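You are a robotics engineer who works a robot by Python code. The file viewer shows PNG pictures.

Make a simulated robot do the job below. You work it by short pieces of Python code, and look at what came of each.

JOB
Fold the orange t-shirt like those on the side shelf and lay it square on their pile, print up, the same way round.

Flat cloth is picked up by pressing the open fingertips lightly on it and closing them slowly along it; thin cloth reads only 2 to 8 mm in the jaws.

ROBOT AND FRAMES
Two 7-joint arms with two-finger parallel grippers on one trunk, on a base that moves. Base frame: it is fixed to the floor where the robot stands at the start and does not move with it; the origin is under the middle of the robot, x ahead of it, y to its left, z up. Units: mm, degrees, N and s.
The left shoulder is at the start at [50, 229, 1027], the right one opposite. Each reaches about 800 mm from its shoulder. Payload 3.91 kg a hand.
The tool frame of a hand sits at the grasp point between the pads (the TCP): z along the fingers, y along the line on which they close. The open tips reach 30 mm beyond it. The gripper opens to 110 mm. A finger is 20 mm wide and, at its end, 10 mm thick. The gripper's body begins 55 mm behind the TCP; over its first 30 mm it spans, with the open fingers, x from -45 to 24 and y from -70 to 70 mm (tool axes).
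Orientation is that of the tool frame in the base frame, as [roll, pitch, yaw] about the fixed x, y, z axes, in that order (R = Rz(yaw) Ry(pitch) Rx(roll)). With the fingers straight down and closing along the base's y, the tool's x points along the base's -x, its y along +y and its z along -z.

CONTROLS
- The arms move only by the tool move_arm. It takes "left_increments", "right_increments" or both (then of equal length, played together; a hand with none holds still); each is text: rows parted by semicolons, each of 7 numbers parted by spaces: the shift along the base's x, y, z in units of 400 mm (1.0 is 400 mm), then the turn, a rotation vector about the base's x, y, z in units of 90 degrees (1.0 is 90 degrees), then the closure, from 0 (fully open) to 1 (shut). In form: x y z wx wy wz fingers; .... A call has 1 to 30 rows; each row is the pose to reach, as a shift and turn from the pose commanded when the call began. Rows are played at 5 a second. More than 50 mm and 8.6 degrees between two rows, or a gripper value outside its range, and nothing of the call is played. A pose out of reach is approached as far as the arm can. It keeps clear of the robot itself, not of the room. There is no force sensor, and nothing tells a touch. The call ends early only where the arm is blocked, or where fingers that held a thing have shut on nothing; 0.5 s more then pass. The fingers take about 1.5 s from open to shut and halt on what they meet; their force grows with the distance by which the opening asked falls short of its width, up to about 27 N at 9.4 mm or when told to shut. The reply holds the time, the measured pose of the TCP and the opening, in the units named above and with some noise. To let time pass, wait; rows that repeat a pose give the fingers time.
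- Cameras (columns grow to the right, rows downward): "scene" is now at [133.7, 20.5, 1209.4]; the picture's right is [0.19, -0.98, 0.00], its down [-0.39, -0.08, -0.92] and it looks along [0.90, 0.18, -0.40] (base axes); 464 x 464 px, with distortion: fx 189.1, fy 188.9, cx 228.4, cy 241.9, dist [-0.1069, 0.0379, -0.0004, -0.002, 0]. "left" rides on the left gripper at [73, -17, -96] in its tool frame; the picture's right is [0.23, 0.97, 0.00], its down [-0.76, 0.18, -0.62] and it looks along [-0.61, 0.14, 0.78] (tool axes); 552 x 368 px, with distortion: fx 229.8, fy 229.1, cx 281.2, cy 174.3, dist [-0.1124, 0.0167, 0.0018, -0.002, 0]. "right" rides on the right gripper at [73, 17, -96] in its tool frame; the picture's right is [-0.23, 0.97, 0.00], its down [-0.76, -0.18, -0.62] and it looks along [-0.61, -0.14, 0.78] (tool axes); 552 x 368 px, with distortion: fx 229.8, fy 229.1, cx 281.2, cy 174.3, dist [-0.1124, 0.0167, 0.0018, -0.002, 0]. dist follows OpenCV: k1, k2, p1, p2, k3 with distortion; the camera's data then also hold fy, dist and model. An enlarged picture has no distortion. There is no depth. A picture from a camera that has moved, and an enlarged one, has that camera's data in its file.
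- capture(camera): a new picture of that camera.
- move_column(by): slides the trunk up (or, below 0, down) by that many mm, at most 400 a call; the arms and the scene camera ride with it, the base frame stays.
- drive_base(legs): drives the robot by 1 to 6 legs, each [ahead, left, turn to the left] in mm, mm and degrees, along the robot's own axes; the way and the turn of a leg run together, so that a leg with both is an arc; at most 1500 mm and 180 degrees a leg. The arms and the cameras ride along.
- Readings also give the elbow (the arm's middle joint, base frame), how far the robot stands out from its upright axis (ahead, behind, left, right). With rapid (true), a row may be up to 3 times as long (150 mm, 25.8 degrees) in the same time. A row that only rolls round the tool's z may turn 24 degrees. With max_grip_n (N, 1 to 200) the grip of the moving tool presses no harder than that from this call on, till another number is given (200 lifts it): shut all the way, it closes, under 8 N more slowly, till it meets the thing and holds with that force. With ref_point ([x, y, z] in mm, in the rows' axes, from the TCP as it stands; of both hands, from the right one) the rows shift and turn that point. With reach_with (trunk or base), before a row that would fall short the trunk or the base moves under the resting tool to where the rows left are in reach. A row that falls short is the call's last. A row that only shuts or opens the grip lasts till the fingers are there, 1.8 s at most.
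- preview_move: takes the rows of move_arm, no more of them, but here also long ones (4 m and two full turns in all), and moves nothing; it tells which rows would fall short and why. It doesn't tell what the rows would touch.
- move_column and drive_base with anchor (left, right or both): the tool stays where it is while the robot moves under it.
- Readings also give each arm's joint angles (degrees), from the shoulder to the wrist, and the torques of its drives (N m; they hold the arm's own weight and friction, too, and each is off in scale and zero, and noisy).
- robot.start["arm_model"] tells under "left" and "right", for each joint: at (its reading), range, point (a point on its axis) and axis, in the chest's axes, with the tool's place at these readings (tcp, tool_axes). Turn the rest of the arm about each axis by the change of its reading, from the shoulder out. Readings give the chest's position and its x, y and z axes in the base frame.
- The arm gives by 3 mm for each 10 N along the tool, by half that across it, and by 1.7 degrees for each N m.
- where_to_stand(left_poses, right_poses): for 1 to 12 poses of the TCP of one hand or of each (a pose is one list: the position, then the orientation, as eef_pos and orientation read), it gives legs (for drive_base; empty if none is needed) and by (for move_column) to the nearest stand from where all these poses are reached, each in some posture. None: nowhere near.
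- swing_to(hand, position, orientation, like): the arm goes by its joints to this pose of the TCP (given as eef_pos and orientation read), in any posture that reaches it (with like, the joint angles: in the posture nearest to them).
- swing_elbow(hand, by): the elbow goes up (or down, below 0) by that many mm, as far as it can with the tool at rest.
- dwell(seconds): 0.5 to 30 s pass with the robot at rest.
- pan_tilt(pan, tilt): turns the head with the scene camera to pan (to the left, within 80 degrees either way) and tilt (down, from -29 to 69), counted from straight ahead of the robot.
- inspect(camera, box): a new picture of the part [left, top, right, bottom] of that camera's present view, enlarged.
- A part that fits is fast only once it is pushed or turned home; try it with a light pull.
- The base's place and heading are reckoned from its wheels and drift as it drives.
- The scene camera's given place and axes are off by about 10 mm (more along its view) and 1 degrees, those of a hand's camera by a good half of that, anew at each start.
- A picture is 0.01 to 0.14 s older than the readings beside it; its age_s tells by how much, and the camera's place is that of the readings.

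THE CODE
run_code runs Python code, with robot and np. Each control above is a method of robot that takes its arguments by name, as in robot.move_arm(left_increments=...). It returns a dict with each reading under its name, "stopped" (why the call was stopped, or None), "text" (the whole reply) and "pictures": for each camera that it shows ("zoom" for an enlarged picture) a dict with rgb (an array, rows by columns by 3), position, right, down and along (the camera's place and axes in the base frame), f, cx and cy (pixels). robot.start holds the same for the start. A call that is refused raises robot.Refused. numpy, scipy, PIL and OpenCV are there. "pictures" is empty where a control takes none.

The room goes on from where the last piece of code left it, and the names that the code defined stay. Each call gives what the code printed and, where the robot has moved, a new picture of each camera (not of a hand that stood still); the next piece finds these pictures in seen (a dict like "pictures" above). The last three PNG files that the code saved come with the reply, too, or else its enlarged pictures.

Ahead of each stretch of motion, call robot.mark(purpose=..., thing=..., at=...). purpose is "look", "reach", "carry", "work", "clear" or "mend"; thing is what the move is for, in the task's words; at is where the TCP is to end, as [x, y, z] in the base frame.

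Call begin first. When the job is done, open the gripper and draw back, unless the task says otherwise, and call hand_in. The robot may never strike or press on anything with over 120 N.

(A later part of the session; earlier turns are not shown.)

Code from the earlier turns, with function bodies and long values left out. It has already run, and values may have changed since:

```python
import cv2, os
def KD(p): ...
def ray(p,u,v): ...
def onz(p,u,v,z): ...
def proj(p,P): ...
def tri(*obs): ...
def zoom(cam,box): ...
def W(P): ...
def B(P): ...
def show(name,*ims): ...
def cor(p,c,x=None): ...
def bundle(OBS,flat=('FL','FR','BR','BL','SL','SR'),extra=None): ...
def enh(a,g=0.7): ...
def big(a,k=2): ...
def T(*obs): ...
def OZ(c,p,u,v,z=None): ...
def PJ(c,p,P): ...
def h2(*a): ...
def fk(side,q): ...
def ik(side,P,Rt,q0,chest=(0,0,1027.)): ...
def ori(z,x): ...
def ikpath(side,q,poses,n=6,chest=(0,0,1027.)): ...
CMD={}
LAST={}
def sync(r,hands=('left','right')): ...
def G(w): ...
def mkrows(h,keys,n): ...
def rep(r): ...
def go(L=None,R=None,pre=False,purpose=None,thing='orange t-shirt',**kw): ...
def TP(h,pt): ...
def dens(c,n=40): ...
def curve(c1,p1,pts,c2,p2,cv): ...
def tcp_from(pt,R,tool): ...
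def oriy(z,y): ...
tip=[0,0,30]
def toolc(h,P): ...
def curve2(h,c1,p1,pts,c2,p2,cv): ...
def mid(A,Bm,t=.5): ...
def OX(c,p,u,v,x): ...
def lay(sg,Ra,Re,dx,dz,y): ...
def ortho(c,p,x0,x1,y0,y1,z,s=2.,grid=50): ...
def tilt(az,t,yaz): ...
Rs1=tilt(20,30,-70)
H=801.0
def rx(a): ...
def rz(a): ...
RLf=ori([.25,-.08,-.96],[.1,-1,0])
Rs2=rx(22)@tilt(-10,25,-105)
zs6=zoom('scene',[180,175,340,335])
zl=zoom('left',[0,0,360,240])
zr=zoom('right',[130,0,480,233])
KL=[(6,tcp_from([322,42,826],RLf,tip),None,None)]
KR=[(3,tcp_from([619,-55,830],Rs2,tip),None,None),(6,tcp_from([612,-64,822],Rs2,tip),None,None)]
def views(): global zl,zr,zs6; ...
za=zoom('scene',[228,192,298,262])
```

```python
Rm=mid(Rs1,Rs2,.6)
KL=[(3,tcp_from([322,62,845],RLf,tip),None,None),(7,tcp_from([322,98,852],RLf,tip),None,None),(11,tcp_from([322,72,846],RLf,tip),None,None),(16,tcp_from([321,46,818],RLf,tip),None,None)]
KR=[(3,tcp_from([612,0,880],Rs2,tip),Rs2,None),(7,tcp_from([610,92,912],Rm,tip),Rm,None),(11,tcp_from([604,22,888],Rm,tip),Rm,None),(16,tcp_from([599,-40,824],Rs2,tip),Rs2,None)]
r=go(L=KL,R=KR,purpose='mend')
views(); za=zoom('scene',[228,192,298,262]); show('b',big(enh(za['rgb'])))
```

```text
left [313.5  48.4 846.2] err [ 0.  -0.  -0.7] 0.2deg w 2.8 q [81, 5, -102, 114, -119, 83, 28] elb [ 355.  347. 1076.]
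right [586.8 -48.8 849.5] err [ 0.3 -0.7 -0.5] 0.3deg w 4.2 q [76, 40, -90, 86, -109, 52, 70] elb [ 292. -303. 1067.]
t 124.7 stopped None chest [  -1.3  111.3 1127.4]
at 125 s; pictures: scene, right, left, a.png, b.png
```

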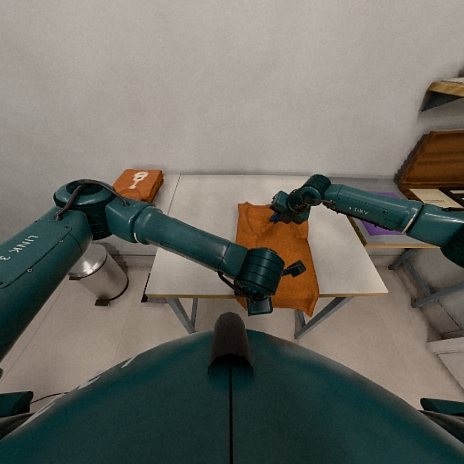

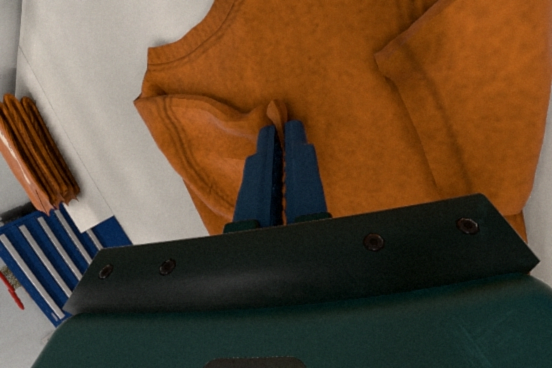

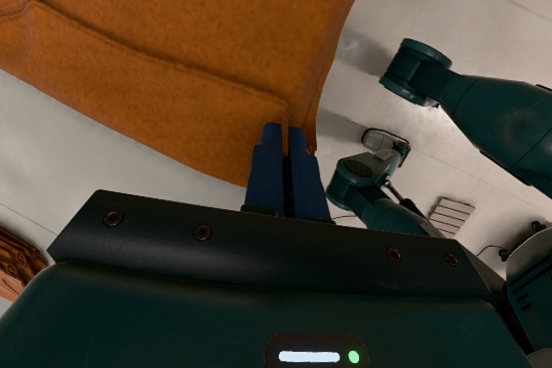

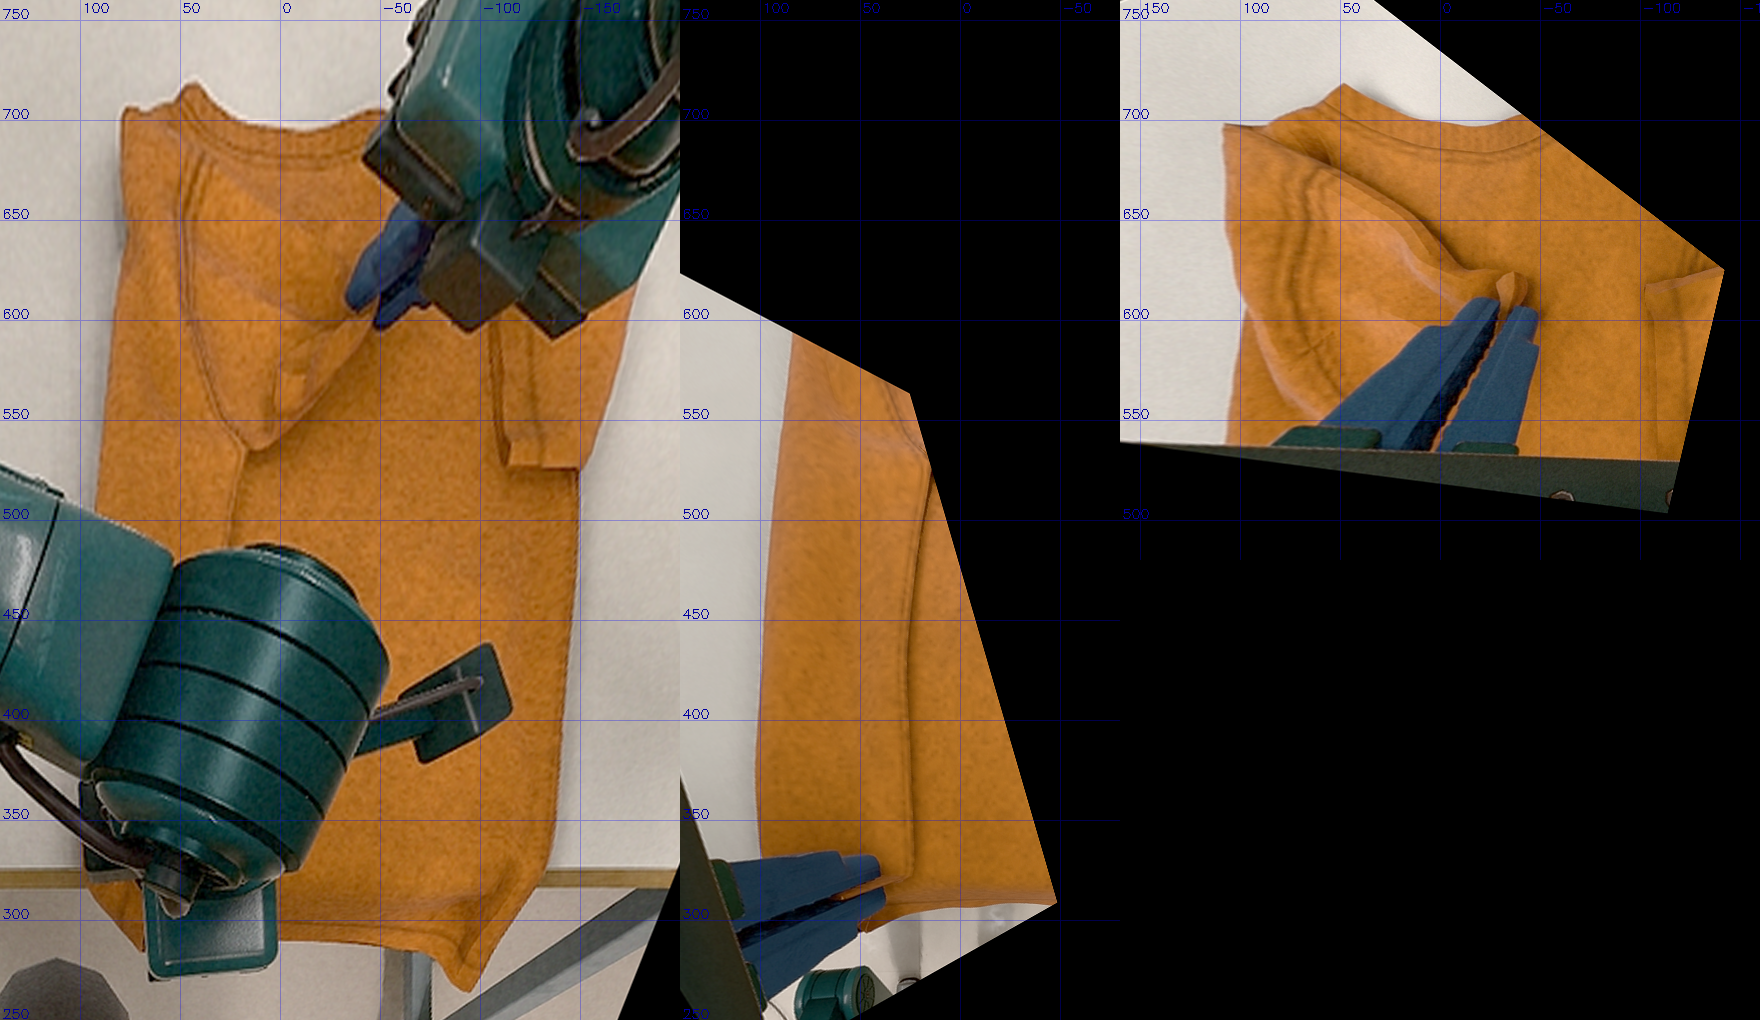

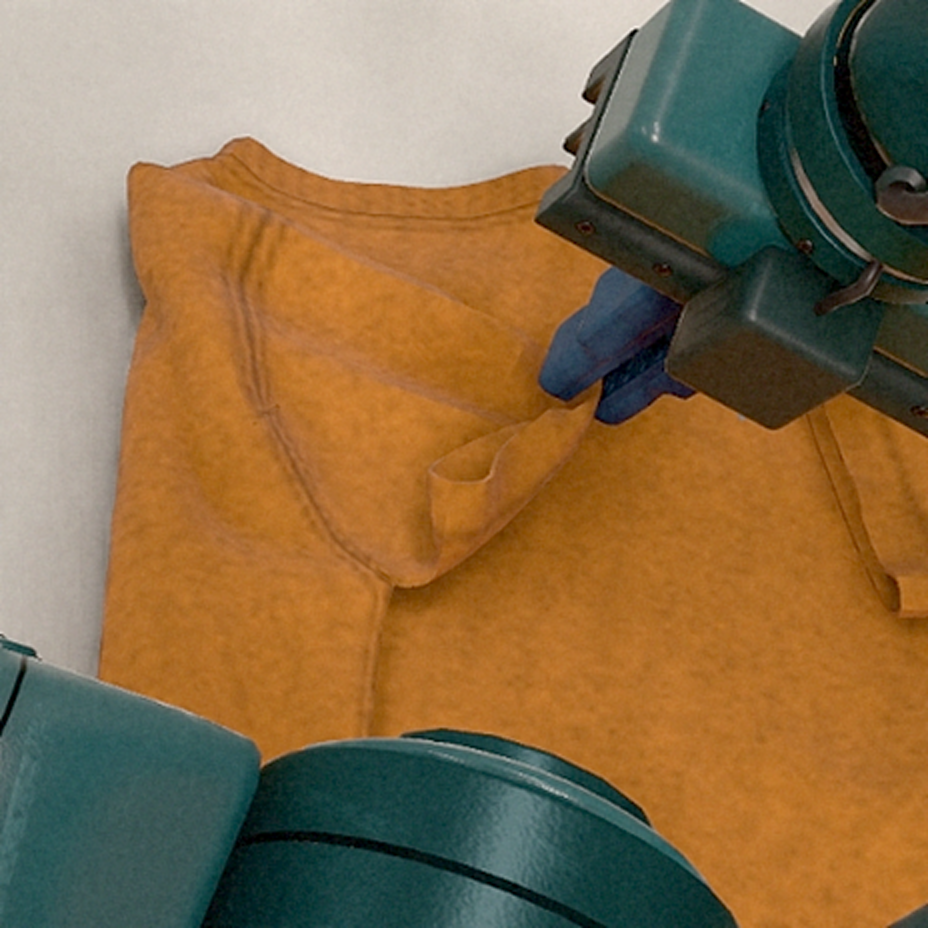

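```python
RLp=tilt(0,8,-90); RRp=tilt(0,12,-90)
PL=CMD['left'][0];PR=CMD['right'][0]
KL=[(3,PL+[-3,0,2],None,G(24)),(6,PL+[-8,0,36],mid(RLf,RLp,.05),G(30)),(18,tcp_from([345,-5,865],RLp,tip),RLp,G(36))]
KR=[(3,PR+[0,-4,0],None,G(24)),(6,PR+[-2,-20,28],None,G(30)),(14,tcp_from([610,10,880],RRp,tip),RRp,G(36))]
r=go(L=KL,R=KR,pre=True)
if 'every row' in r['text']:
    r=go(L=KL,R=KR,purpose='clear')
    robot.mark(purpose='reach',thing='orange t-shirt',at=[float(v) for v in B([605,-110,910])])
    r=robot.drive_base(legs=[[0,-120,0]]); sync(r); rep(r)
    zs6=zoom('scene',[160,175,320,335]); zl=zoom('left',[100,0,450,233]); zr=zoom('right',[100,0,450,233])
    show('a',ortho('scene',zs6,250,760,-200,140,H+5)); show('b',big(enh(zr['rgb'])));show('c',big(enh(zl['rgb'])))
```

```text
left max step (16, np.float64(9.0))
right max step (15, np.float64(5.2))
every row is in reach
left max step (16, np.float64(9.0))
Traceback (most recent call last):
  File "code67", line 7, in <module>
    r=go(L=KL,R=KR,purpose='clear')
  File "code14", line 41, in go
    r=robot.move_arm(**a,**kw)
Refused: row 12 steps farther than a row can; nothing moved
at 125 s; pictures: scene
```

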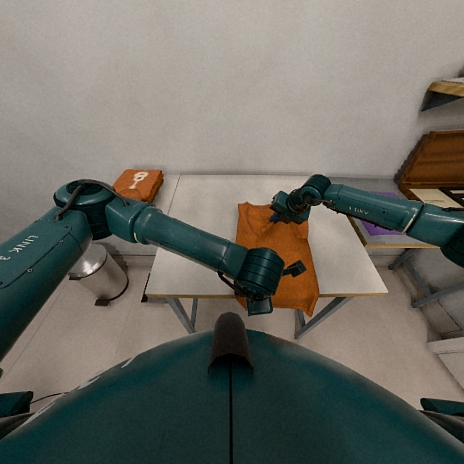

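```python
KL=[(3,PL+[-3,0,2],None,G(24)),(6,PL+[-8,0,36],mid(RLf,RLp,.06),G(30)),(19,tcp_from([345,-5,865],RLp,tip),RLp,G(36))]
r=go(L=KL,R=KR,purpose='clear')
robot.mark(purpose='reach',thing='orange t-shirt',at=[float(v) for v in B([605,-110,910])])
r=robot.drive_base(legs=[[0,-120,0]]); sync(r); rep(r)
zs6=zoom('scene',[160,175,320,335]); zl=zoom('left',[100,0,450,233]); zr=zoom('right',[100,0,450,233])
show('a',ortho('scene',zs6,250,760,-200,140,H+5)); show('b',big(enh(zr['rgb'])));show('c',big(enh(zl['rgb'])))
```

```text
left [340.9  -4.7 894.6] err [ 0.1  0.3 -0.1] 0.1deg w 36.8 q [76, -5, -86, 96, -112, 98, 99] elb [ 346.  293. 1051.]
right [603.6  10.  909.6] err [-0.2  0.   0.3] 0.1deg w 37.0 q [89, 19, -94, 67, -98, 78, 49] elb [ 350. -199. 1118.]
t 128.9 stopped None chest [  -1.3  111.2 1126. ]
left [ 340.3 -127.2  894.7] err [0. 0. 0.] 0.0deg w 36.8 q [76, -5, -86, 96, -112, 98, 99] elb [ 346.  170. 1051.]
right [ 603.1 -113.5  909.7] err [0. 0. 0.] 0.0deg w 37.0 q [89, 19, -94, 67, -98, 78, 49] elb [ 349. -322. 1118.]
t 130.8 stopped None chest [  -1.3  -10.5 1126.1]
at 131 s; pictures: scene, right, left, a.png, b.png, c.png
```

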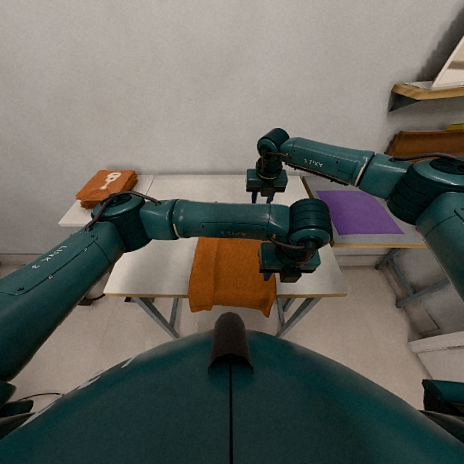

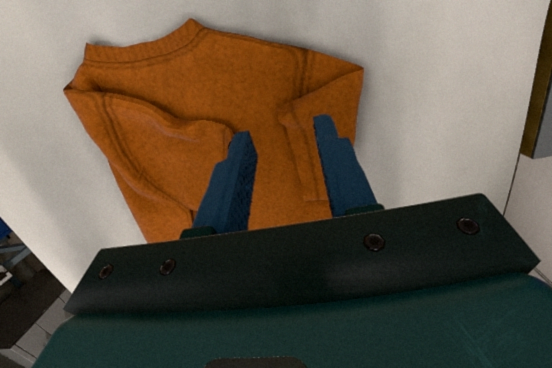

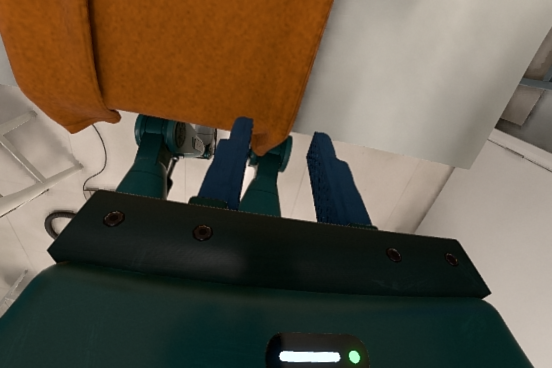

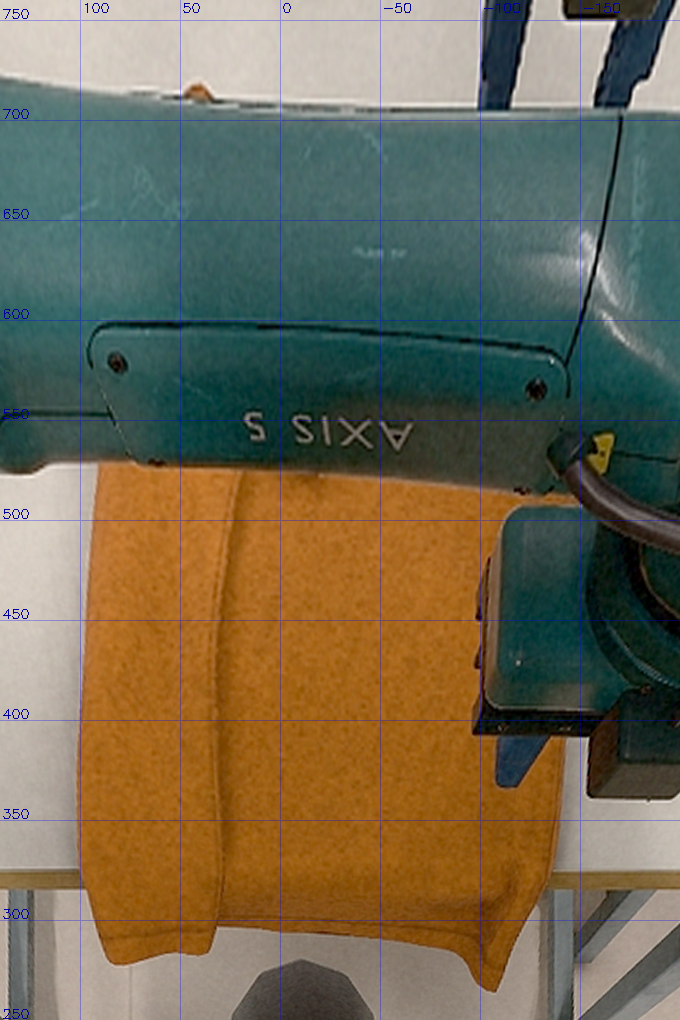

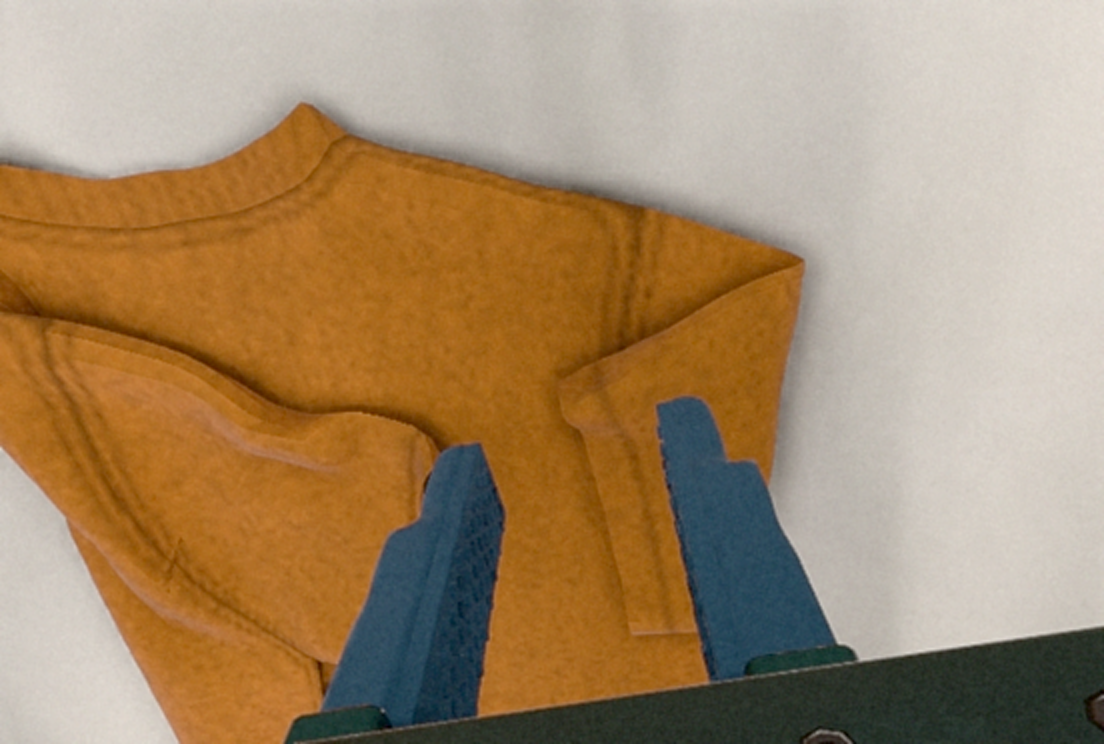

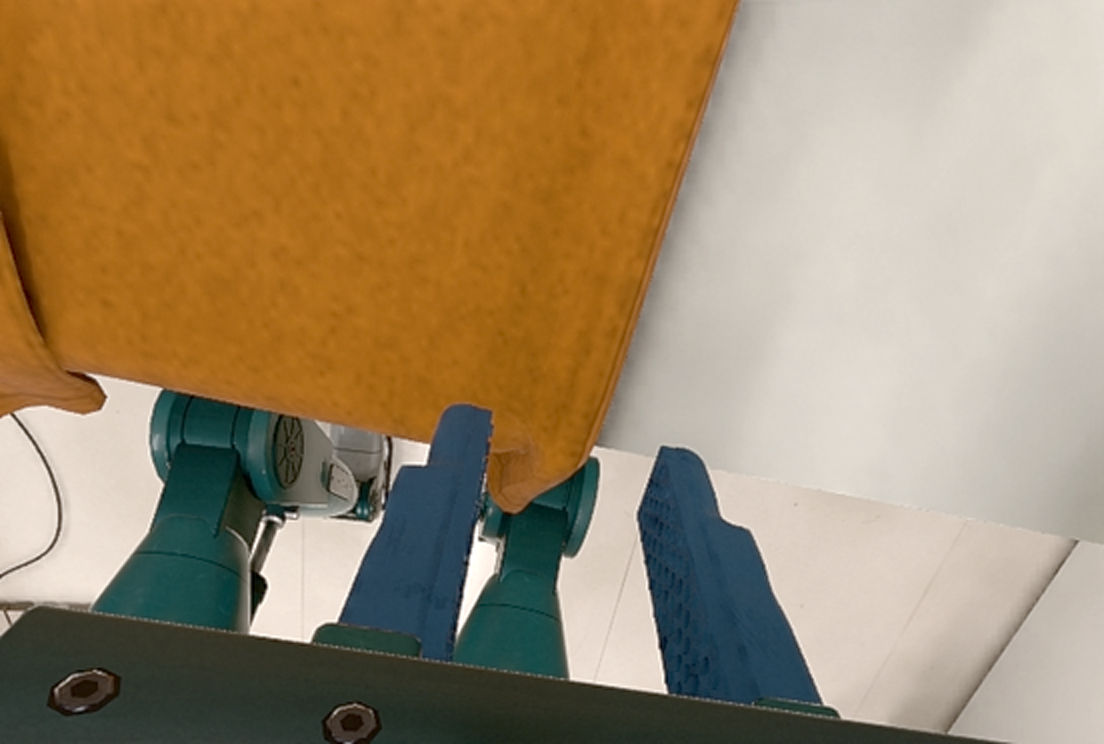

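```python
zr2=zoom('right',[40,0,400,240])
show('a',ortho('right',zr2,480,740,-200,130,812,3,25),ortho('left',zl,270,450,-200,50,806,3,25))
print('top corner',T(('scene',za,*h2(808,418)),('right',zr,*h2(557,378))))
print('low corner',T(('scene',za,*h2(899,579)),('right',zr,*h2(631,633))))
print(OZ('right',zr,*h2(557,378),812),OZ('right',zr,*h2(631,633),815))
```

```text
top corner (array([ 611.3, -107.1,  793.8]), [3.7, 3.7])
low corner (array([ 524. , -110. ,  821.5]), [1.5, 1.5])
[ 616.1 -105.9  812. ] [ 518.9 -110.7  815. ]
at 131 s; pictures: a.png
```

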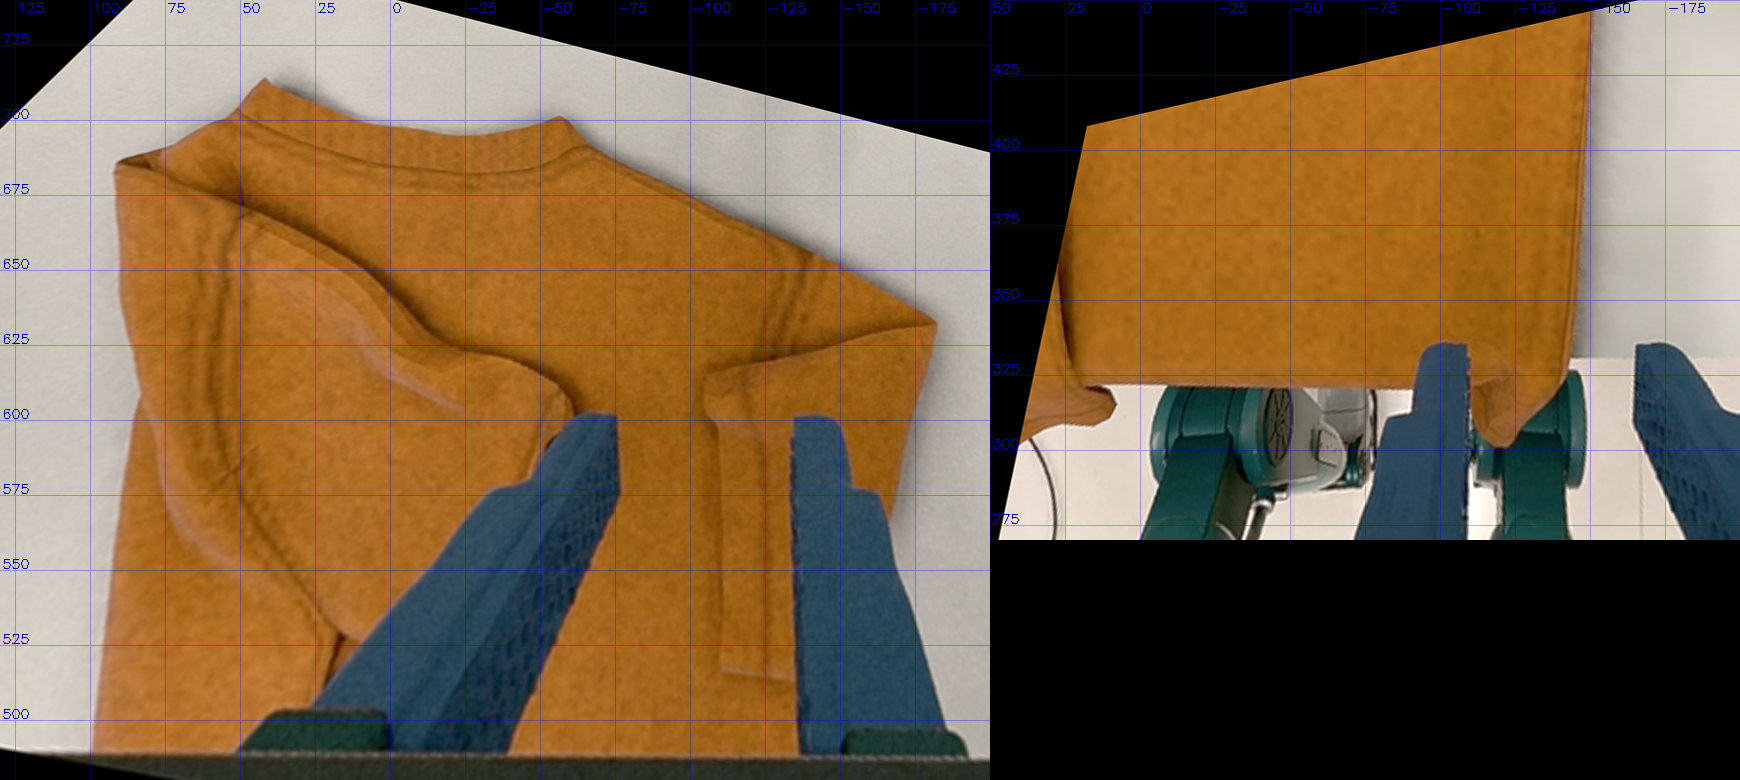

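```python
pR=np.array([600,-118,0.]); pL=np.array([351,-134,0.])
KR=[(5,tcp_from(pR+[0,0,825],RRp,tip),None,None),(9,tcp_from(pR+[0,0,812],RRp,tip),None,None)]
KL=[(5,tcp_from(pL+[0,0,818],RLp,tip),None,None),(9,tcp_from(pL+[0,0,804.5],RLp,tip),None,None)]
t0=(LAST['left_joint torques'],LAST['right_joint torques'])
r=go(L=KL,R=KR,purpose='reach'); print(t0,LAST['left_joint torques'],LAST['right_joint torques'])
zl=zoom('left',[200,60,370,190]); zr=zoom('right',[200,60,370,190]); show('b',big(enh(zr['rgb'])));show('c',big(enh(zl['rgb'])))
```

```text
left [ 346.6 -134.6  833.9] err [-0.2 -0.6 -0.3] 0.1deg w 36.8 q [71, -6, -92, 91, -117, 92, 97] elb [ 338.  165. 1025.]
right [ 594.  -118.3  840.8] err [ 0.3 -0.3 -0.5] 0.1deg w 37.0 q [82, 20, -96, 67, -102, 71, 51] elb [ 344. -325. 1085.]
t 133.0 stopped None chest [  -1.3  -11.  1126.1]
([10.61, -1.09, 6.57, 1.54, -0.18, -0.05, -0.06], [16.14, -0.39, 5.7, -0.42, -0.15, -0.11, 0.1]) [10.76, -1.8, 6.41, 1.81, -0.17, 0.03, -0.06] [15.72, 0.57, 5.54, 0.42, -0.05, -0.17, 0.04]
at 133 s; pictures: scene, right, left, b.png, c.png
```

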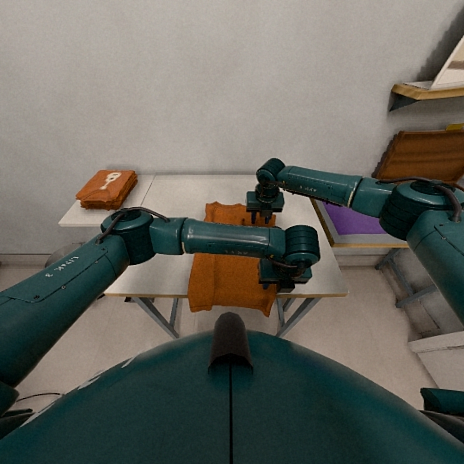

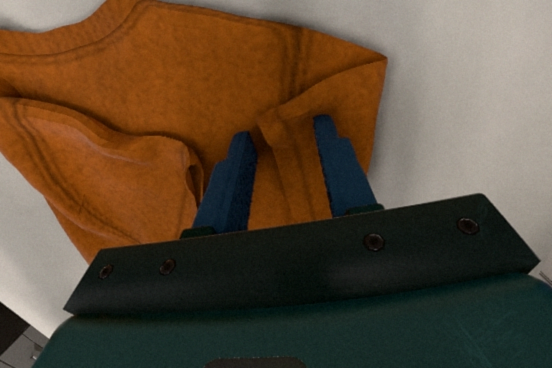

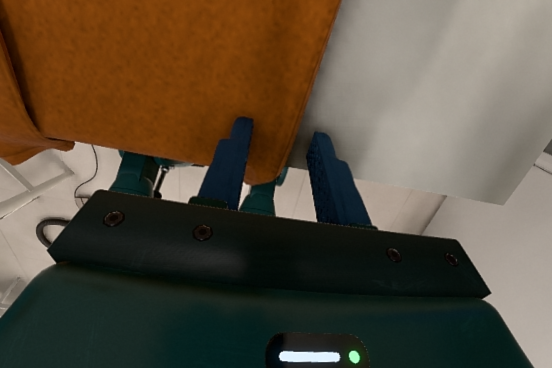

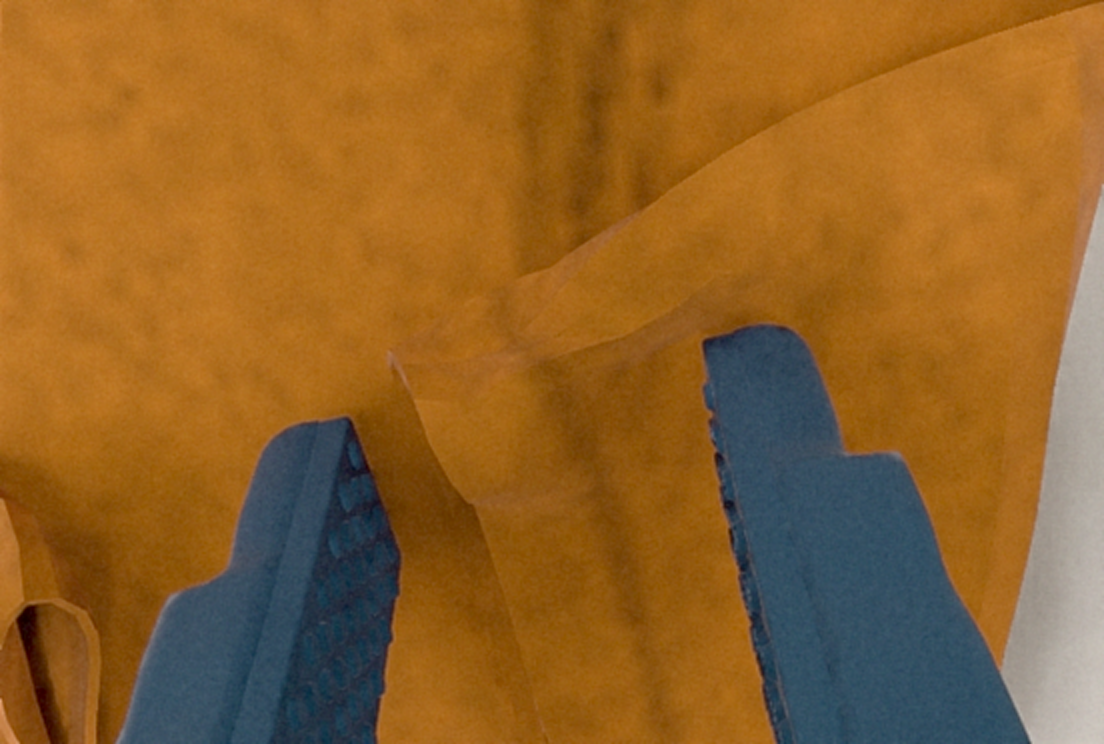

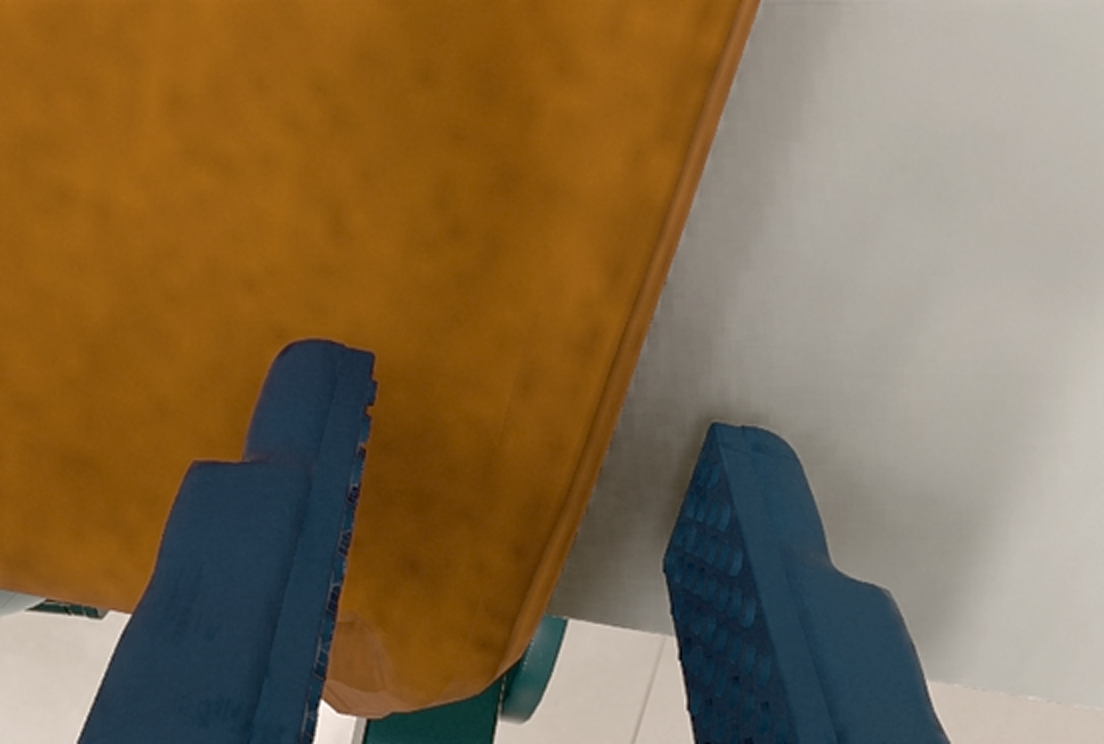

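```python
r=go(L=[(2,tcp_from(pL+[0,0,800.5],RLp,tip),None,None)],R=[(2,tcp_from(pR+[1,0,809],RRp,tip),None,None)],purpose='reach'); print(LAST['left_joint torques'],LAST['right_joint torques'])
```

```text
left [ 346.7 -134.8  831.3] err [-0.2 -0.8  1.1] 0.1deg w 36.8 q [71, -6, -92, 91, -117, 92, 97] elb [ 337.  165. 1024.]
right [ 595.  -119.1  838.6] err [ 0.3 -1.1  0.3] 0.2deg w 34.0 q [82, 19, -96, 67, -103, 71, 51] elb [ 344. -324. 1084.]
t 133.9 stopped None chest [  -1.3  -11.  1125.9]
[10.27, -2.41, 5.53, 1.27, -0.05, 0.02, -0.06] [15.07, -0.83, 5.1, 0.27, -0.04, -0.21, 0.11]
at 134 s; pictures: scene
```

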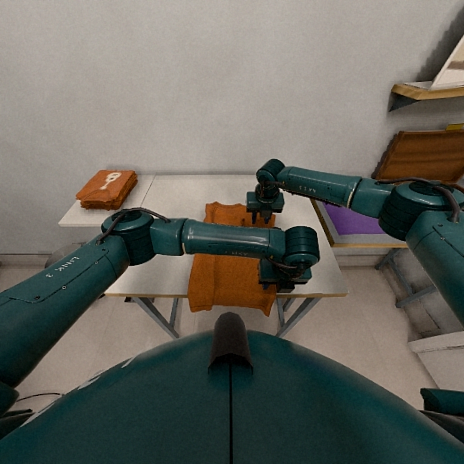

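```python
a=pL+[0,0,800.3]; b=pR+[1,0,808.8]
KL=[(5,tcp_from(a+[0,11,0],RLp,tip),None,G(12)),(7,tcp_from(a+[0,14,0],RLp,tip),None,1.),(9,tcp_from(a+[0,14,1],RLp,tip),None,1.),(13,tcp_from(a+[3,17,22],RLp,tip),None,1.)]
KR=[(5,tcp_from(b+[0,-10,0],RRp,tip),None,G(12)),(7,tcp_from(b+[0,-13,0],RRp,tip),None,1.),(9,tcp_from(b+[0,-13,1],RRp,tip),None,1.),(13,tcp_from(b+[0,-16,30],RRp,tip),None,1.)]
r=go(L=KL,R=KR,purpose='reach')
zl=zoom('left',[170,40,400,200]); zr=zoom('right',[170,40,400,200]); show('b',big(enh(zr['rgb'])));show('c',big(enh(zl['rgb'])))
```

```text
left [ 349.8 -117.2  851.7] err [-0.  -0.2 -0.3] 0.4deg w 2.4 q [72, -3, -90, 95, -116, 94, 97] elb [ 343.  182. 1033.]
right [ 594.5 -134.8  867.9] err [-0.3 -0.8 -0.2] 0.1deg w 4.0 q [85, 23, -95, 70, -101, 74, 50] elb [ 341. -342. 1098.]
t 137.0 stopped None chest [  -0.9  -11.  1125.9]
at 137 s; pictures: scene, right, left, b.png, c.png
```

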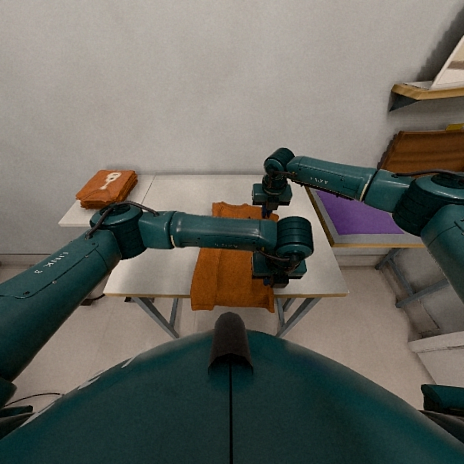

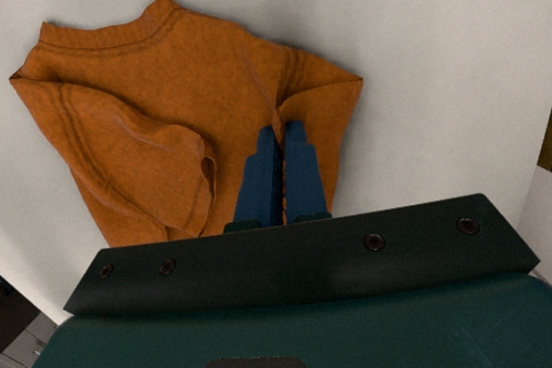

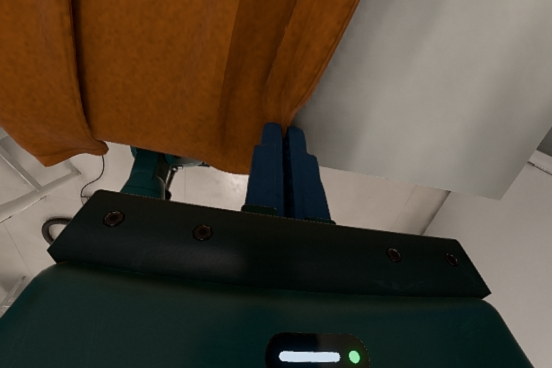

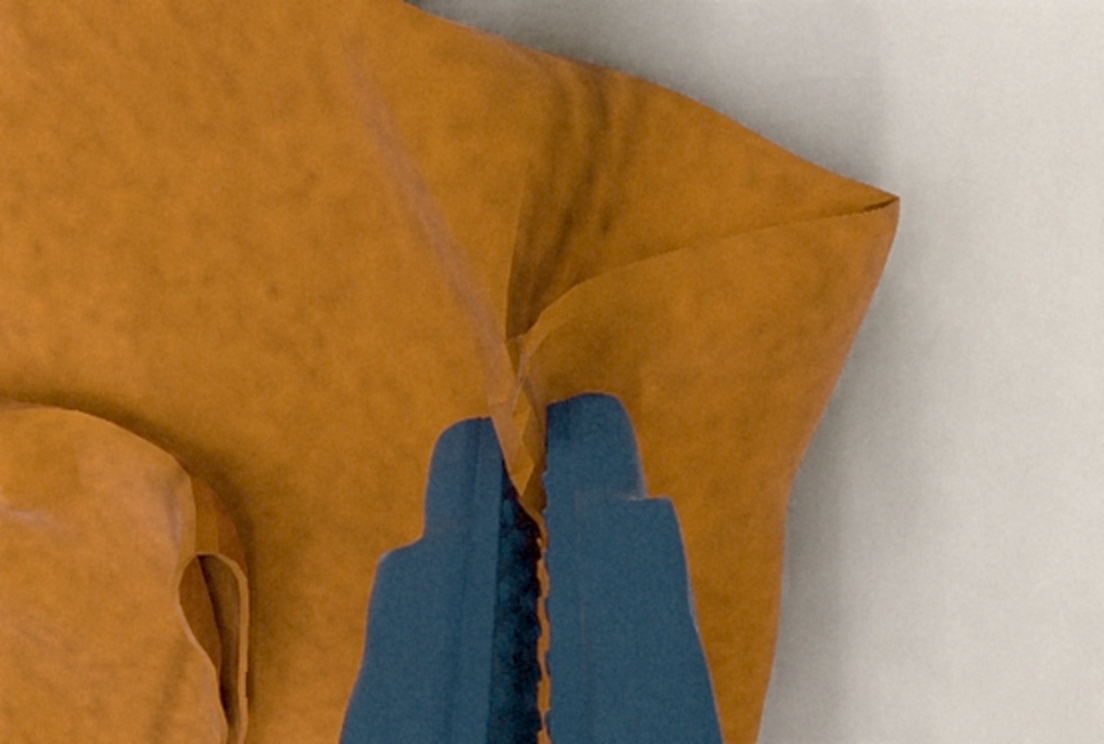

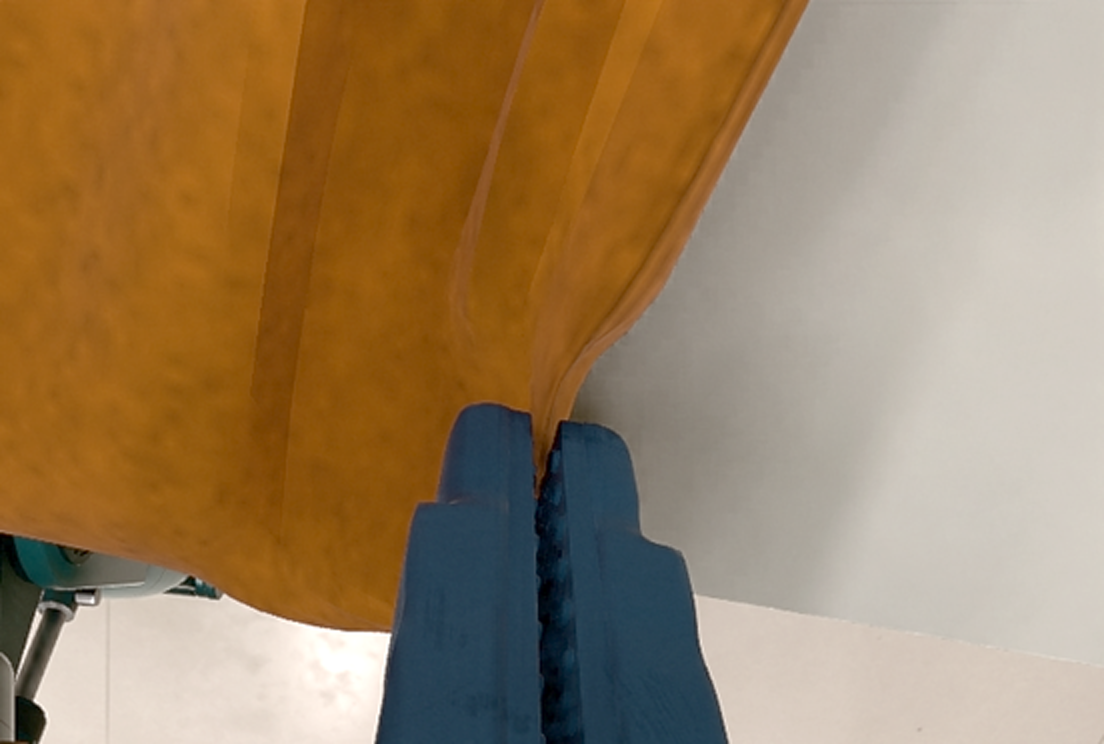

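```python
KR=[(3,tcp_from([601,-131,818],RRp,tip),None,1.),(7,tcp_from([601,-121,817],RRp,tip),None,G(34))]
r=go(R=KR,purpose='mend')
zr=zoom('right',[170,40,400,200]); show('b',big(enh(zr['rgb'])))
za=zoom('scene',[240,190,290,240]); show('a',big(enh(za['rgb'])))
```

```text
left [ 349.8 -117.3  851.4] err [-0.  -0.3 -0.6] 0.4deg w 2.4 q [72, -3, -90, 95, -116, 94, 97] elb [ 343.  181. 1033.]
right [ 594.8 -121.1  846.4] err [ 0.  -0.1  0.1] 0.1deg w 34.2 q [83, 20, -96, 68, -103, 72, 51] elb [ 344. -328. 1087.]
t 138.9 stopped None chest [  -0.9  -11.  1125.9]
at 139 s; pictures: scene, right, b.png, a.png
```

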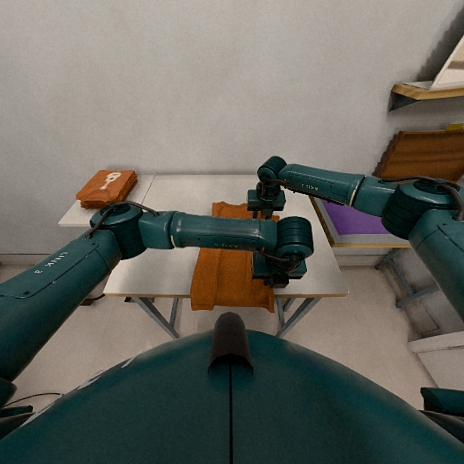

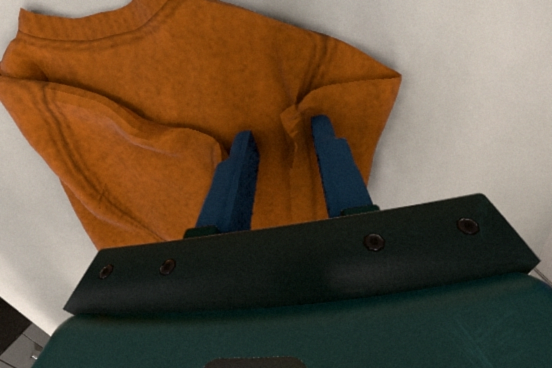

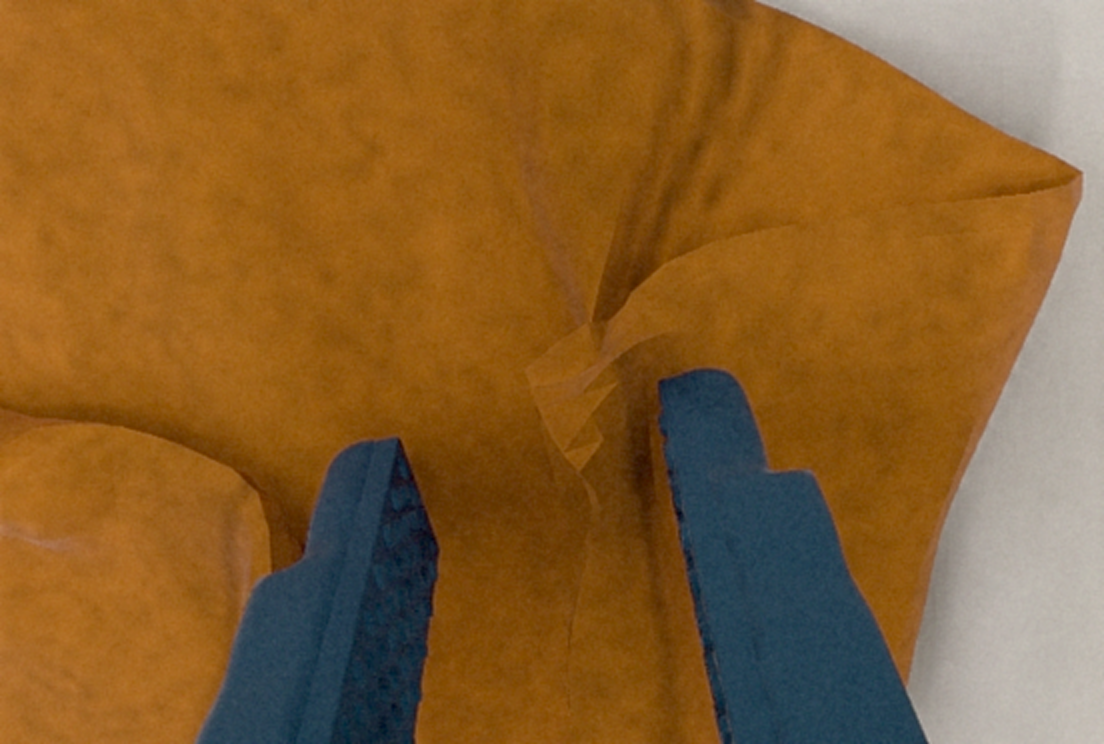

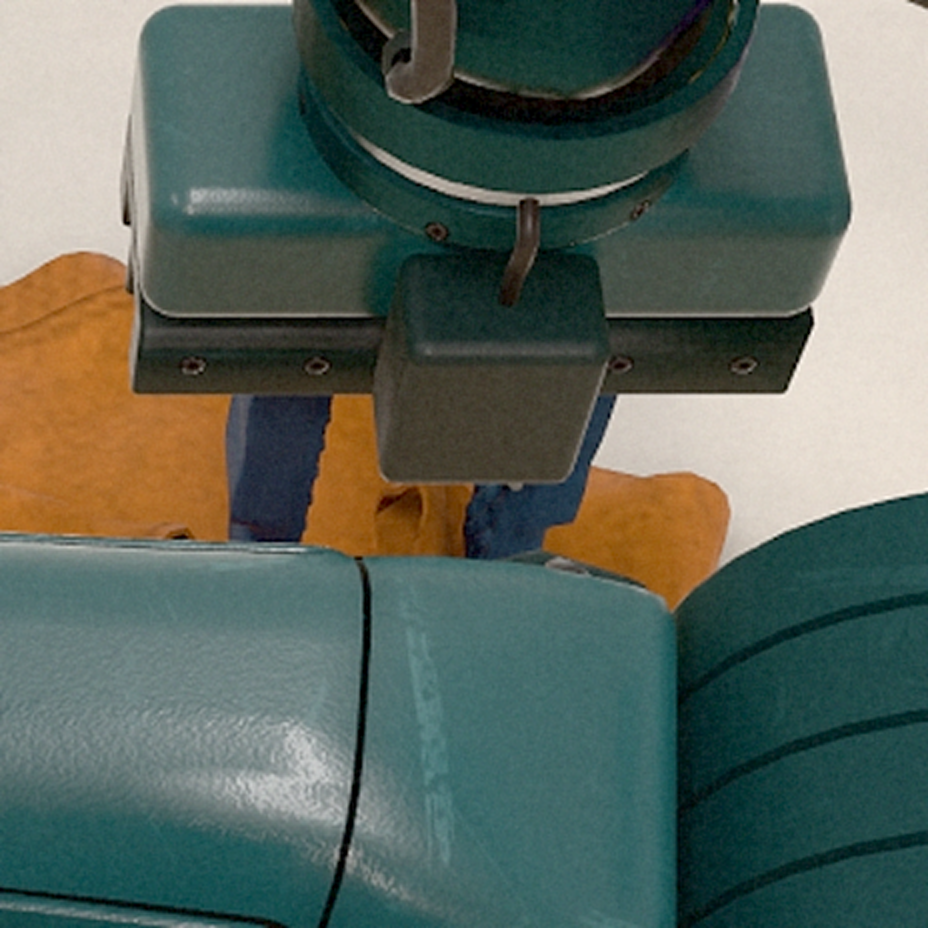

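```python
def con(a):
    g=a[...,0].astype(float); lo,hi=np.percentile(g[a[...,0]>a[...,2]*1.8],[1,99.5])
    o=np.clip((g-lo)/(hi-lo)*230+15,0,255); o=cv2.GaussianBlur(o,(0,0),.8)
    return np.repeat(o[...,None],3,2).astype(np.uint8)
zr=zoom('right',[255,85,335,185]); za=zoom('scene',[252,207,272,227])
show('b',big(con(zr['rgb'])),big(con(za['rgb'])))
print(2*PJ('right',zr,[[601,-122,z] for z in(810,820,830)]),2*PJ('scene',za,[[601,-122,z] for z in(810,820,830)]))
```

```text
[[478.3 371.4]
 [473.6 408.9]
 [468.2 451.7]] [[415.5 579.1]
 [425.8 522.8]
 [436.3 465.3]]
at 139 s; pictures: none, as the robot has not moved
```

View /workdir/runs/start0/b.png

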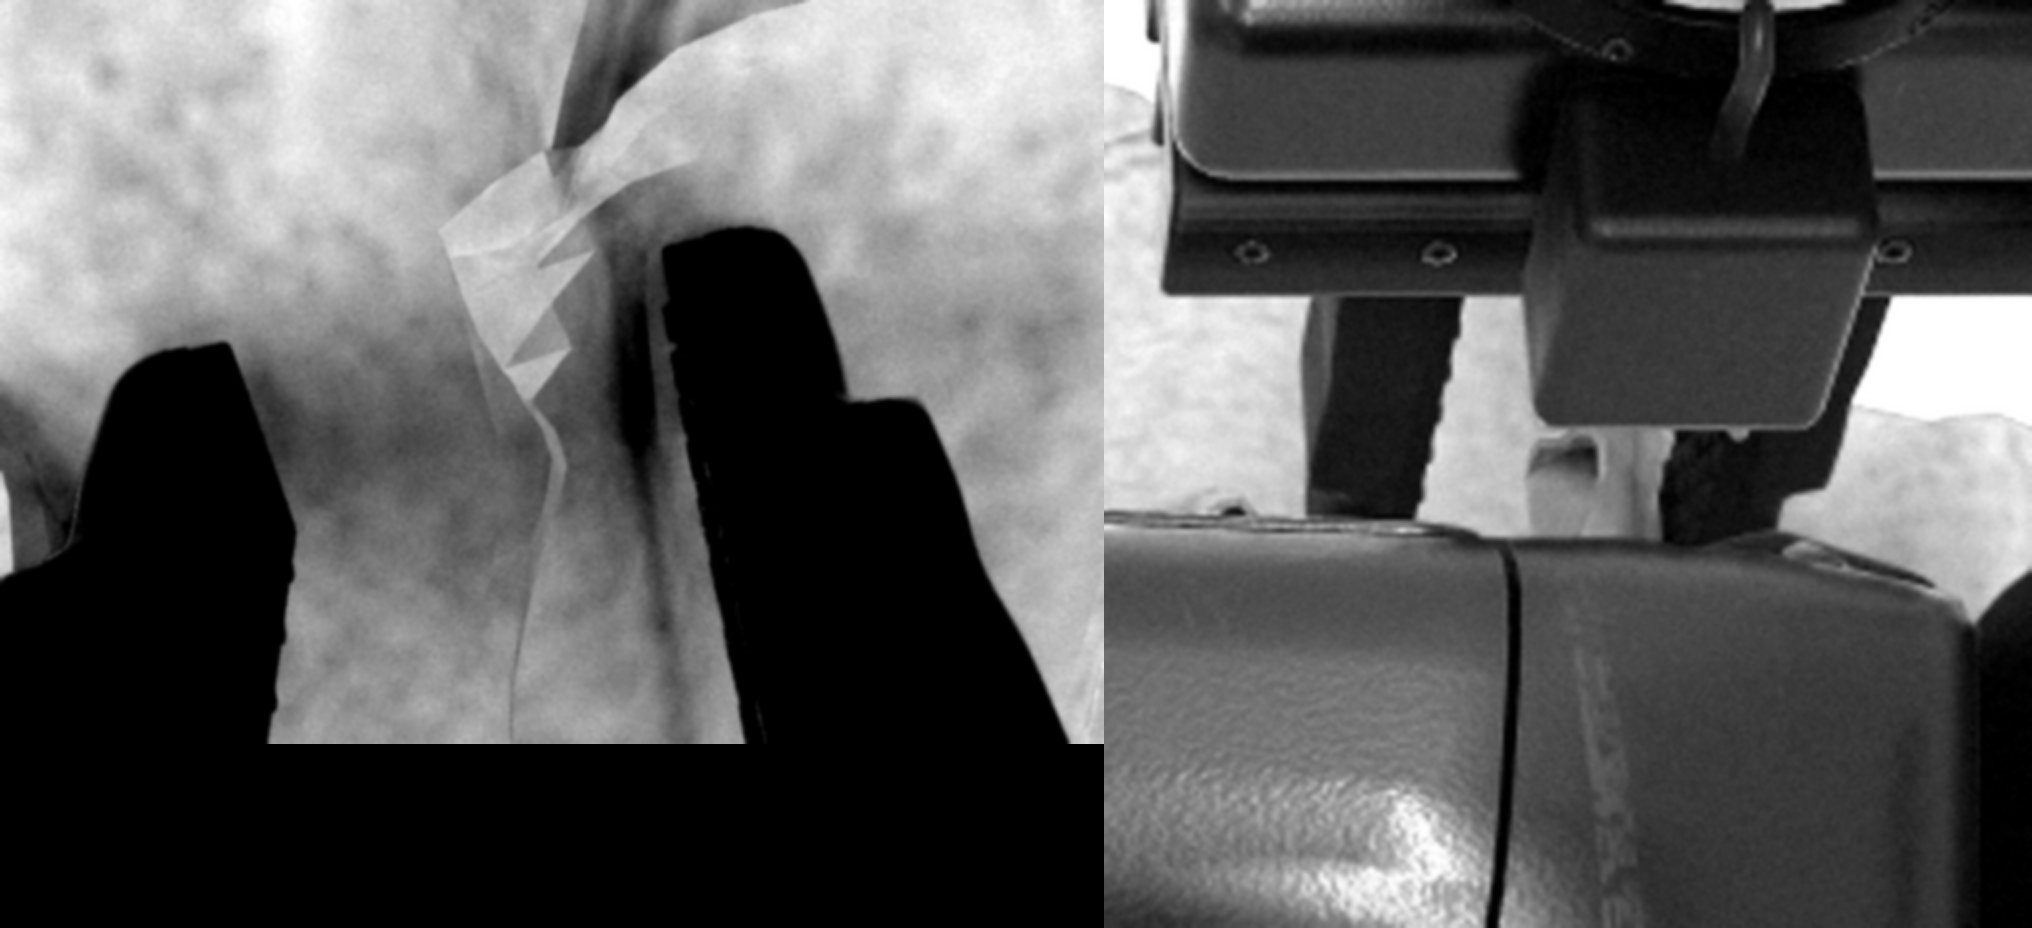

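```python
A1=T(('scene',za,*h2(490,440)),('right',zr,*h2(530,400))); A2=T(('scene',za,*h2(424,475)),('right',zr,*h2(441,232))); print(A1,A2)
c=(A1[0]+A2[0])/2
g=np.array([c[0]-1,c[1]-1,max(819,A1[0][2]-11)]); print(g)
KR=[(2,tcp_from(g,RRp,tip),None,G(28)),(4,tcp_from(g+[0,-1,0],RRp,tip),None,G(12)),(5,None,None,1.),(9,tcp_from(g+[0,-8,32],RRp,tip),None,1.)]
r=go(R=KR,purpose='mend')
zr=zoom('right',[170,40,400,200]); show('b',big(enh(zr['rgb'])))
```

```text
(array([ 604.3, -128.3,  831.5]), [0.7, 0.7]) (array([ 614.5, -123.1,  816.1]), [0.7, 0.7])
[ 608.4 -126.7  820.5]
left [ 349.7 -117.2  851.4] err [-0.1 -0.2 -0.6] 0.4deg w 2.4 q [72, -3, -90, 95, -116, 94, 97] elb [ 343.  181. 1033.]
right [ 601.5 -135.4  881.6] err [-0.7 -0.7 -0.3] 0.0deg w 3.4 q [86, 22, -94, 68, -100, 75, 48] elb [ 342. -338. 1103.]
t 151.0 stopped None chest [  -1.1  -11.1 1125.9]
at 151 s; pictures: scene, right, b.png
```

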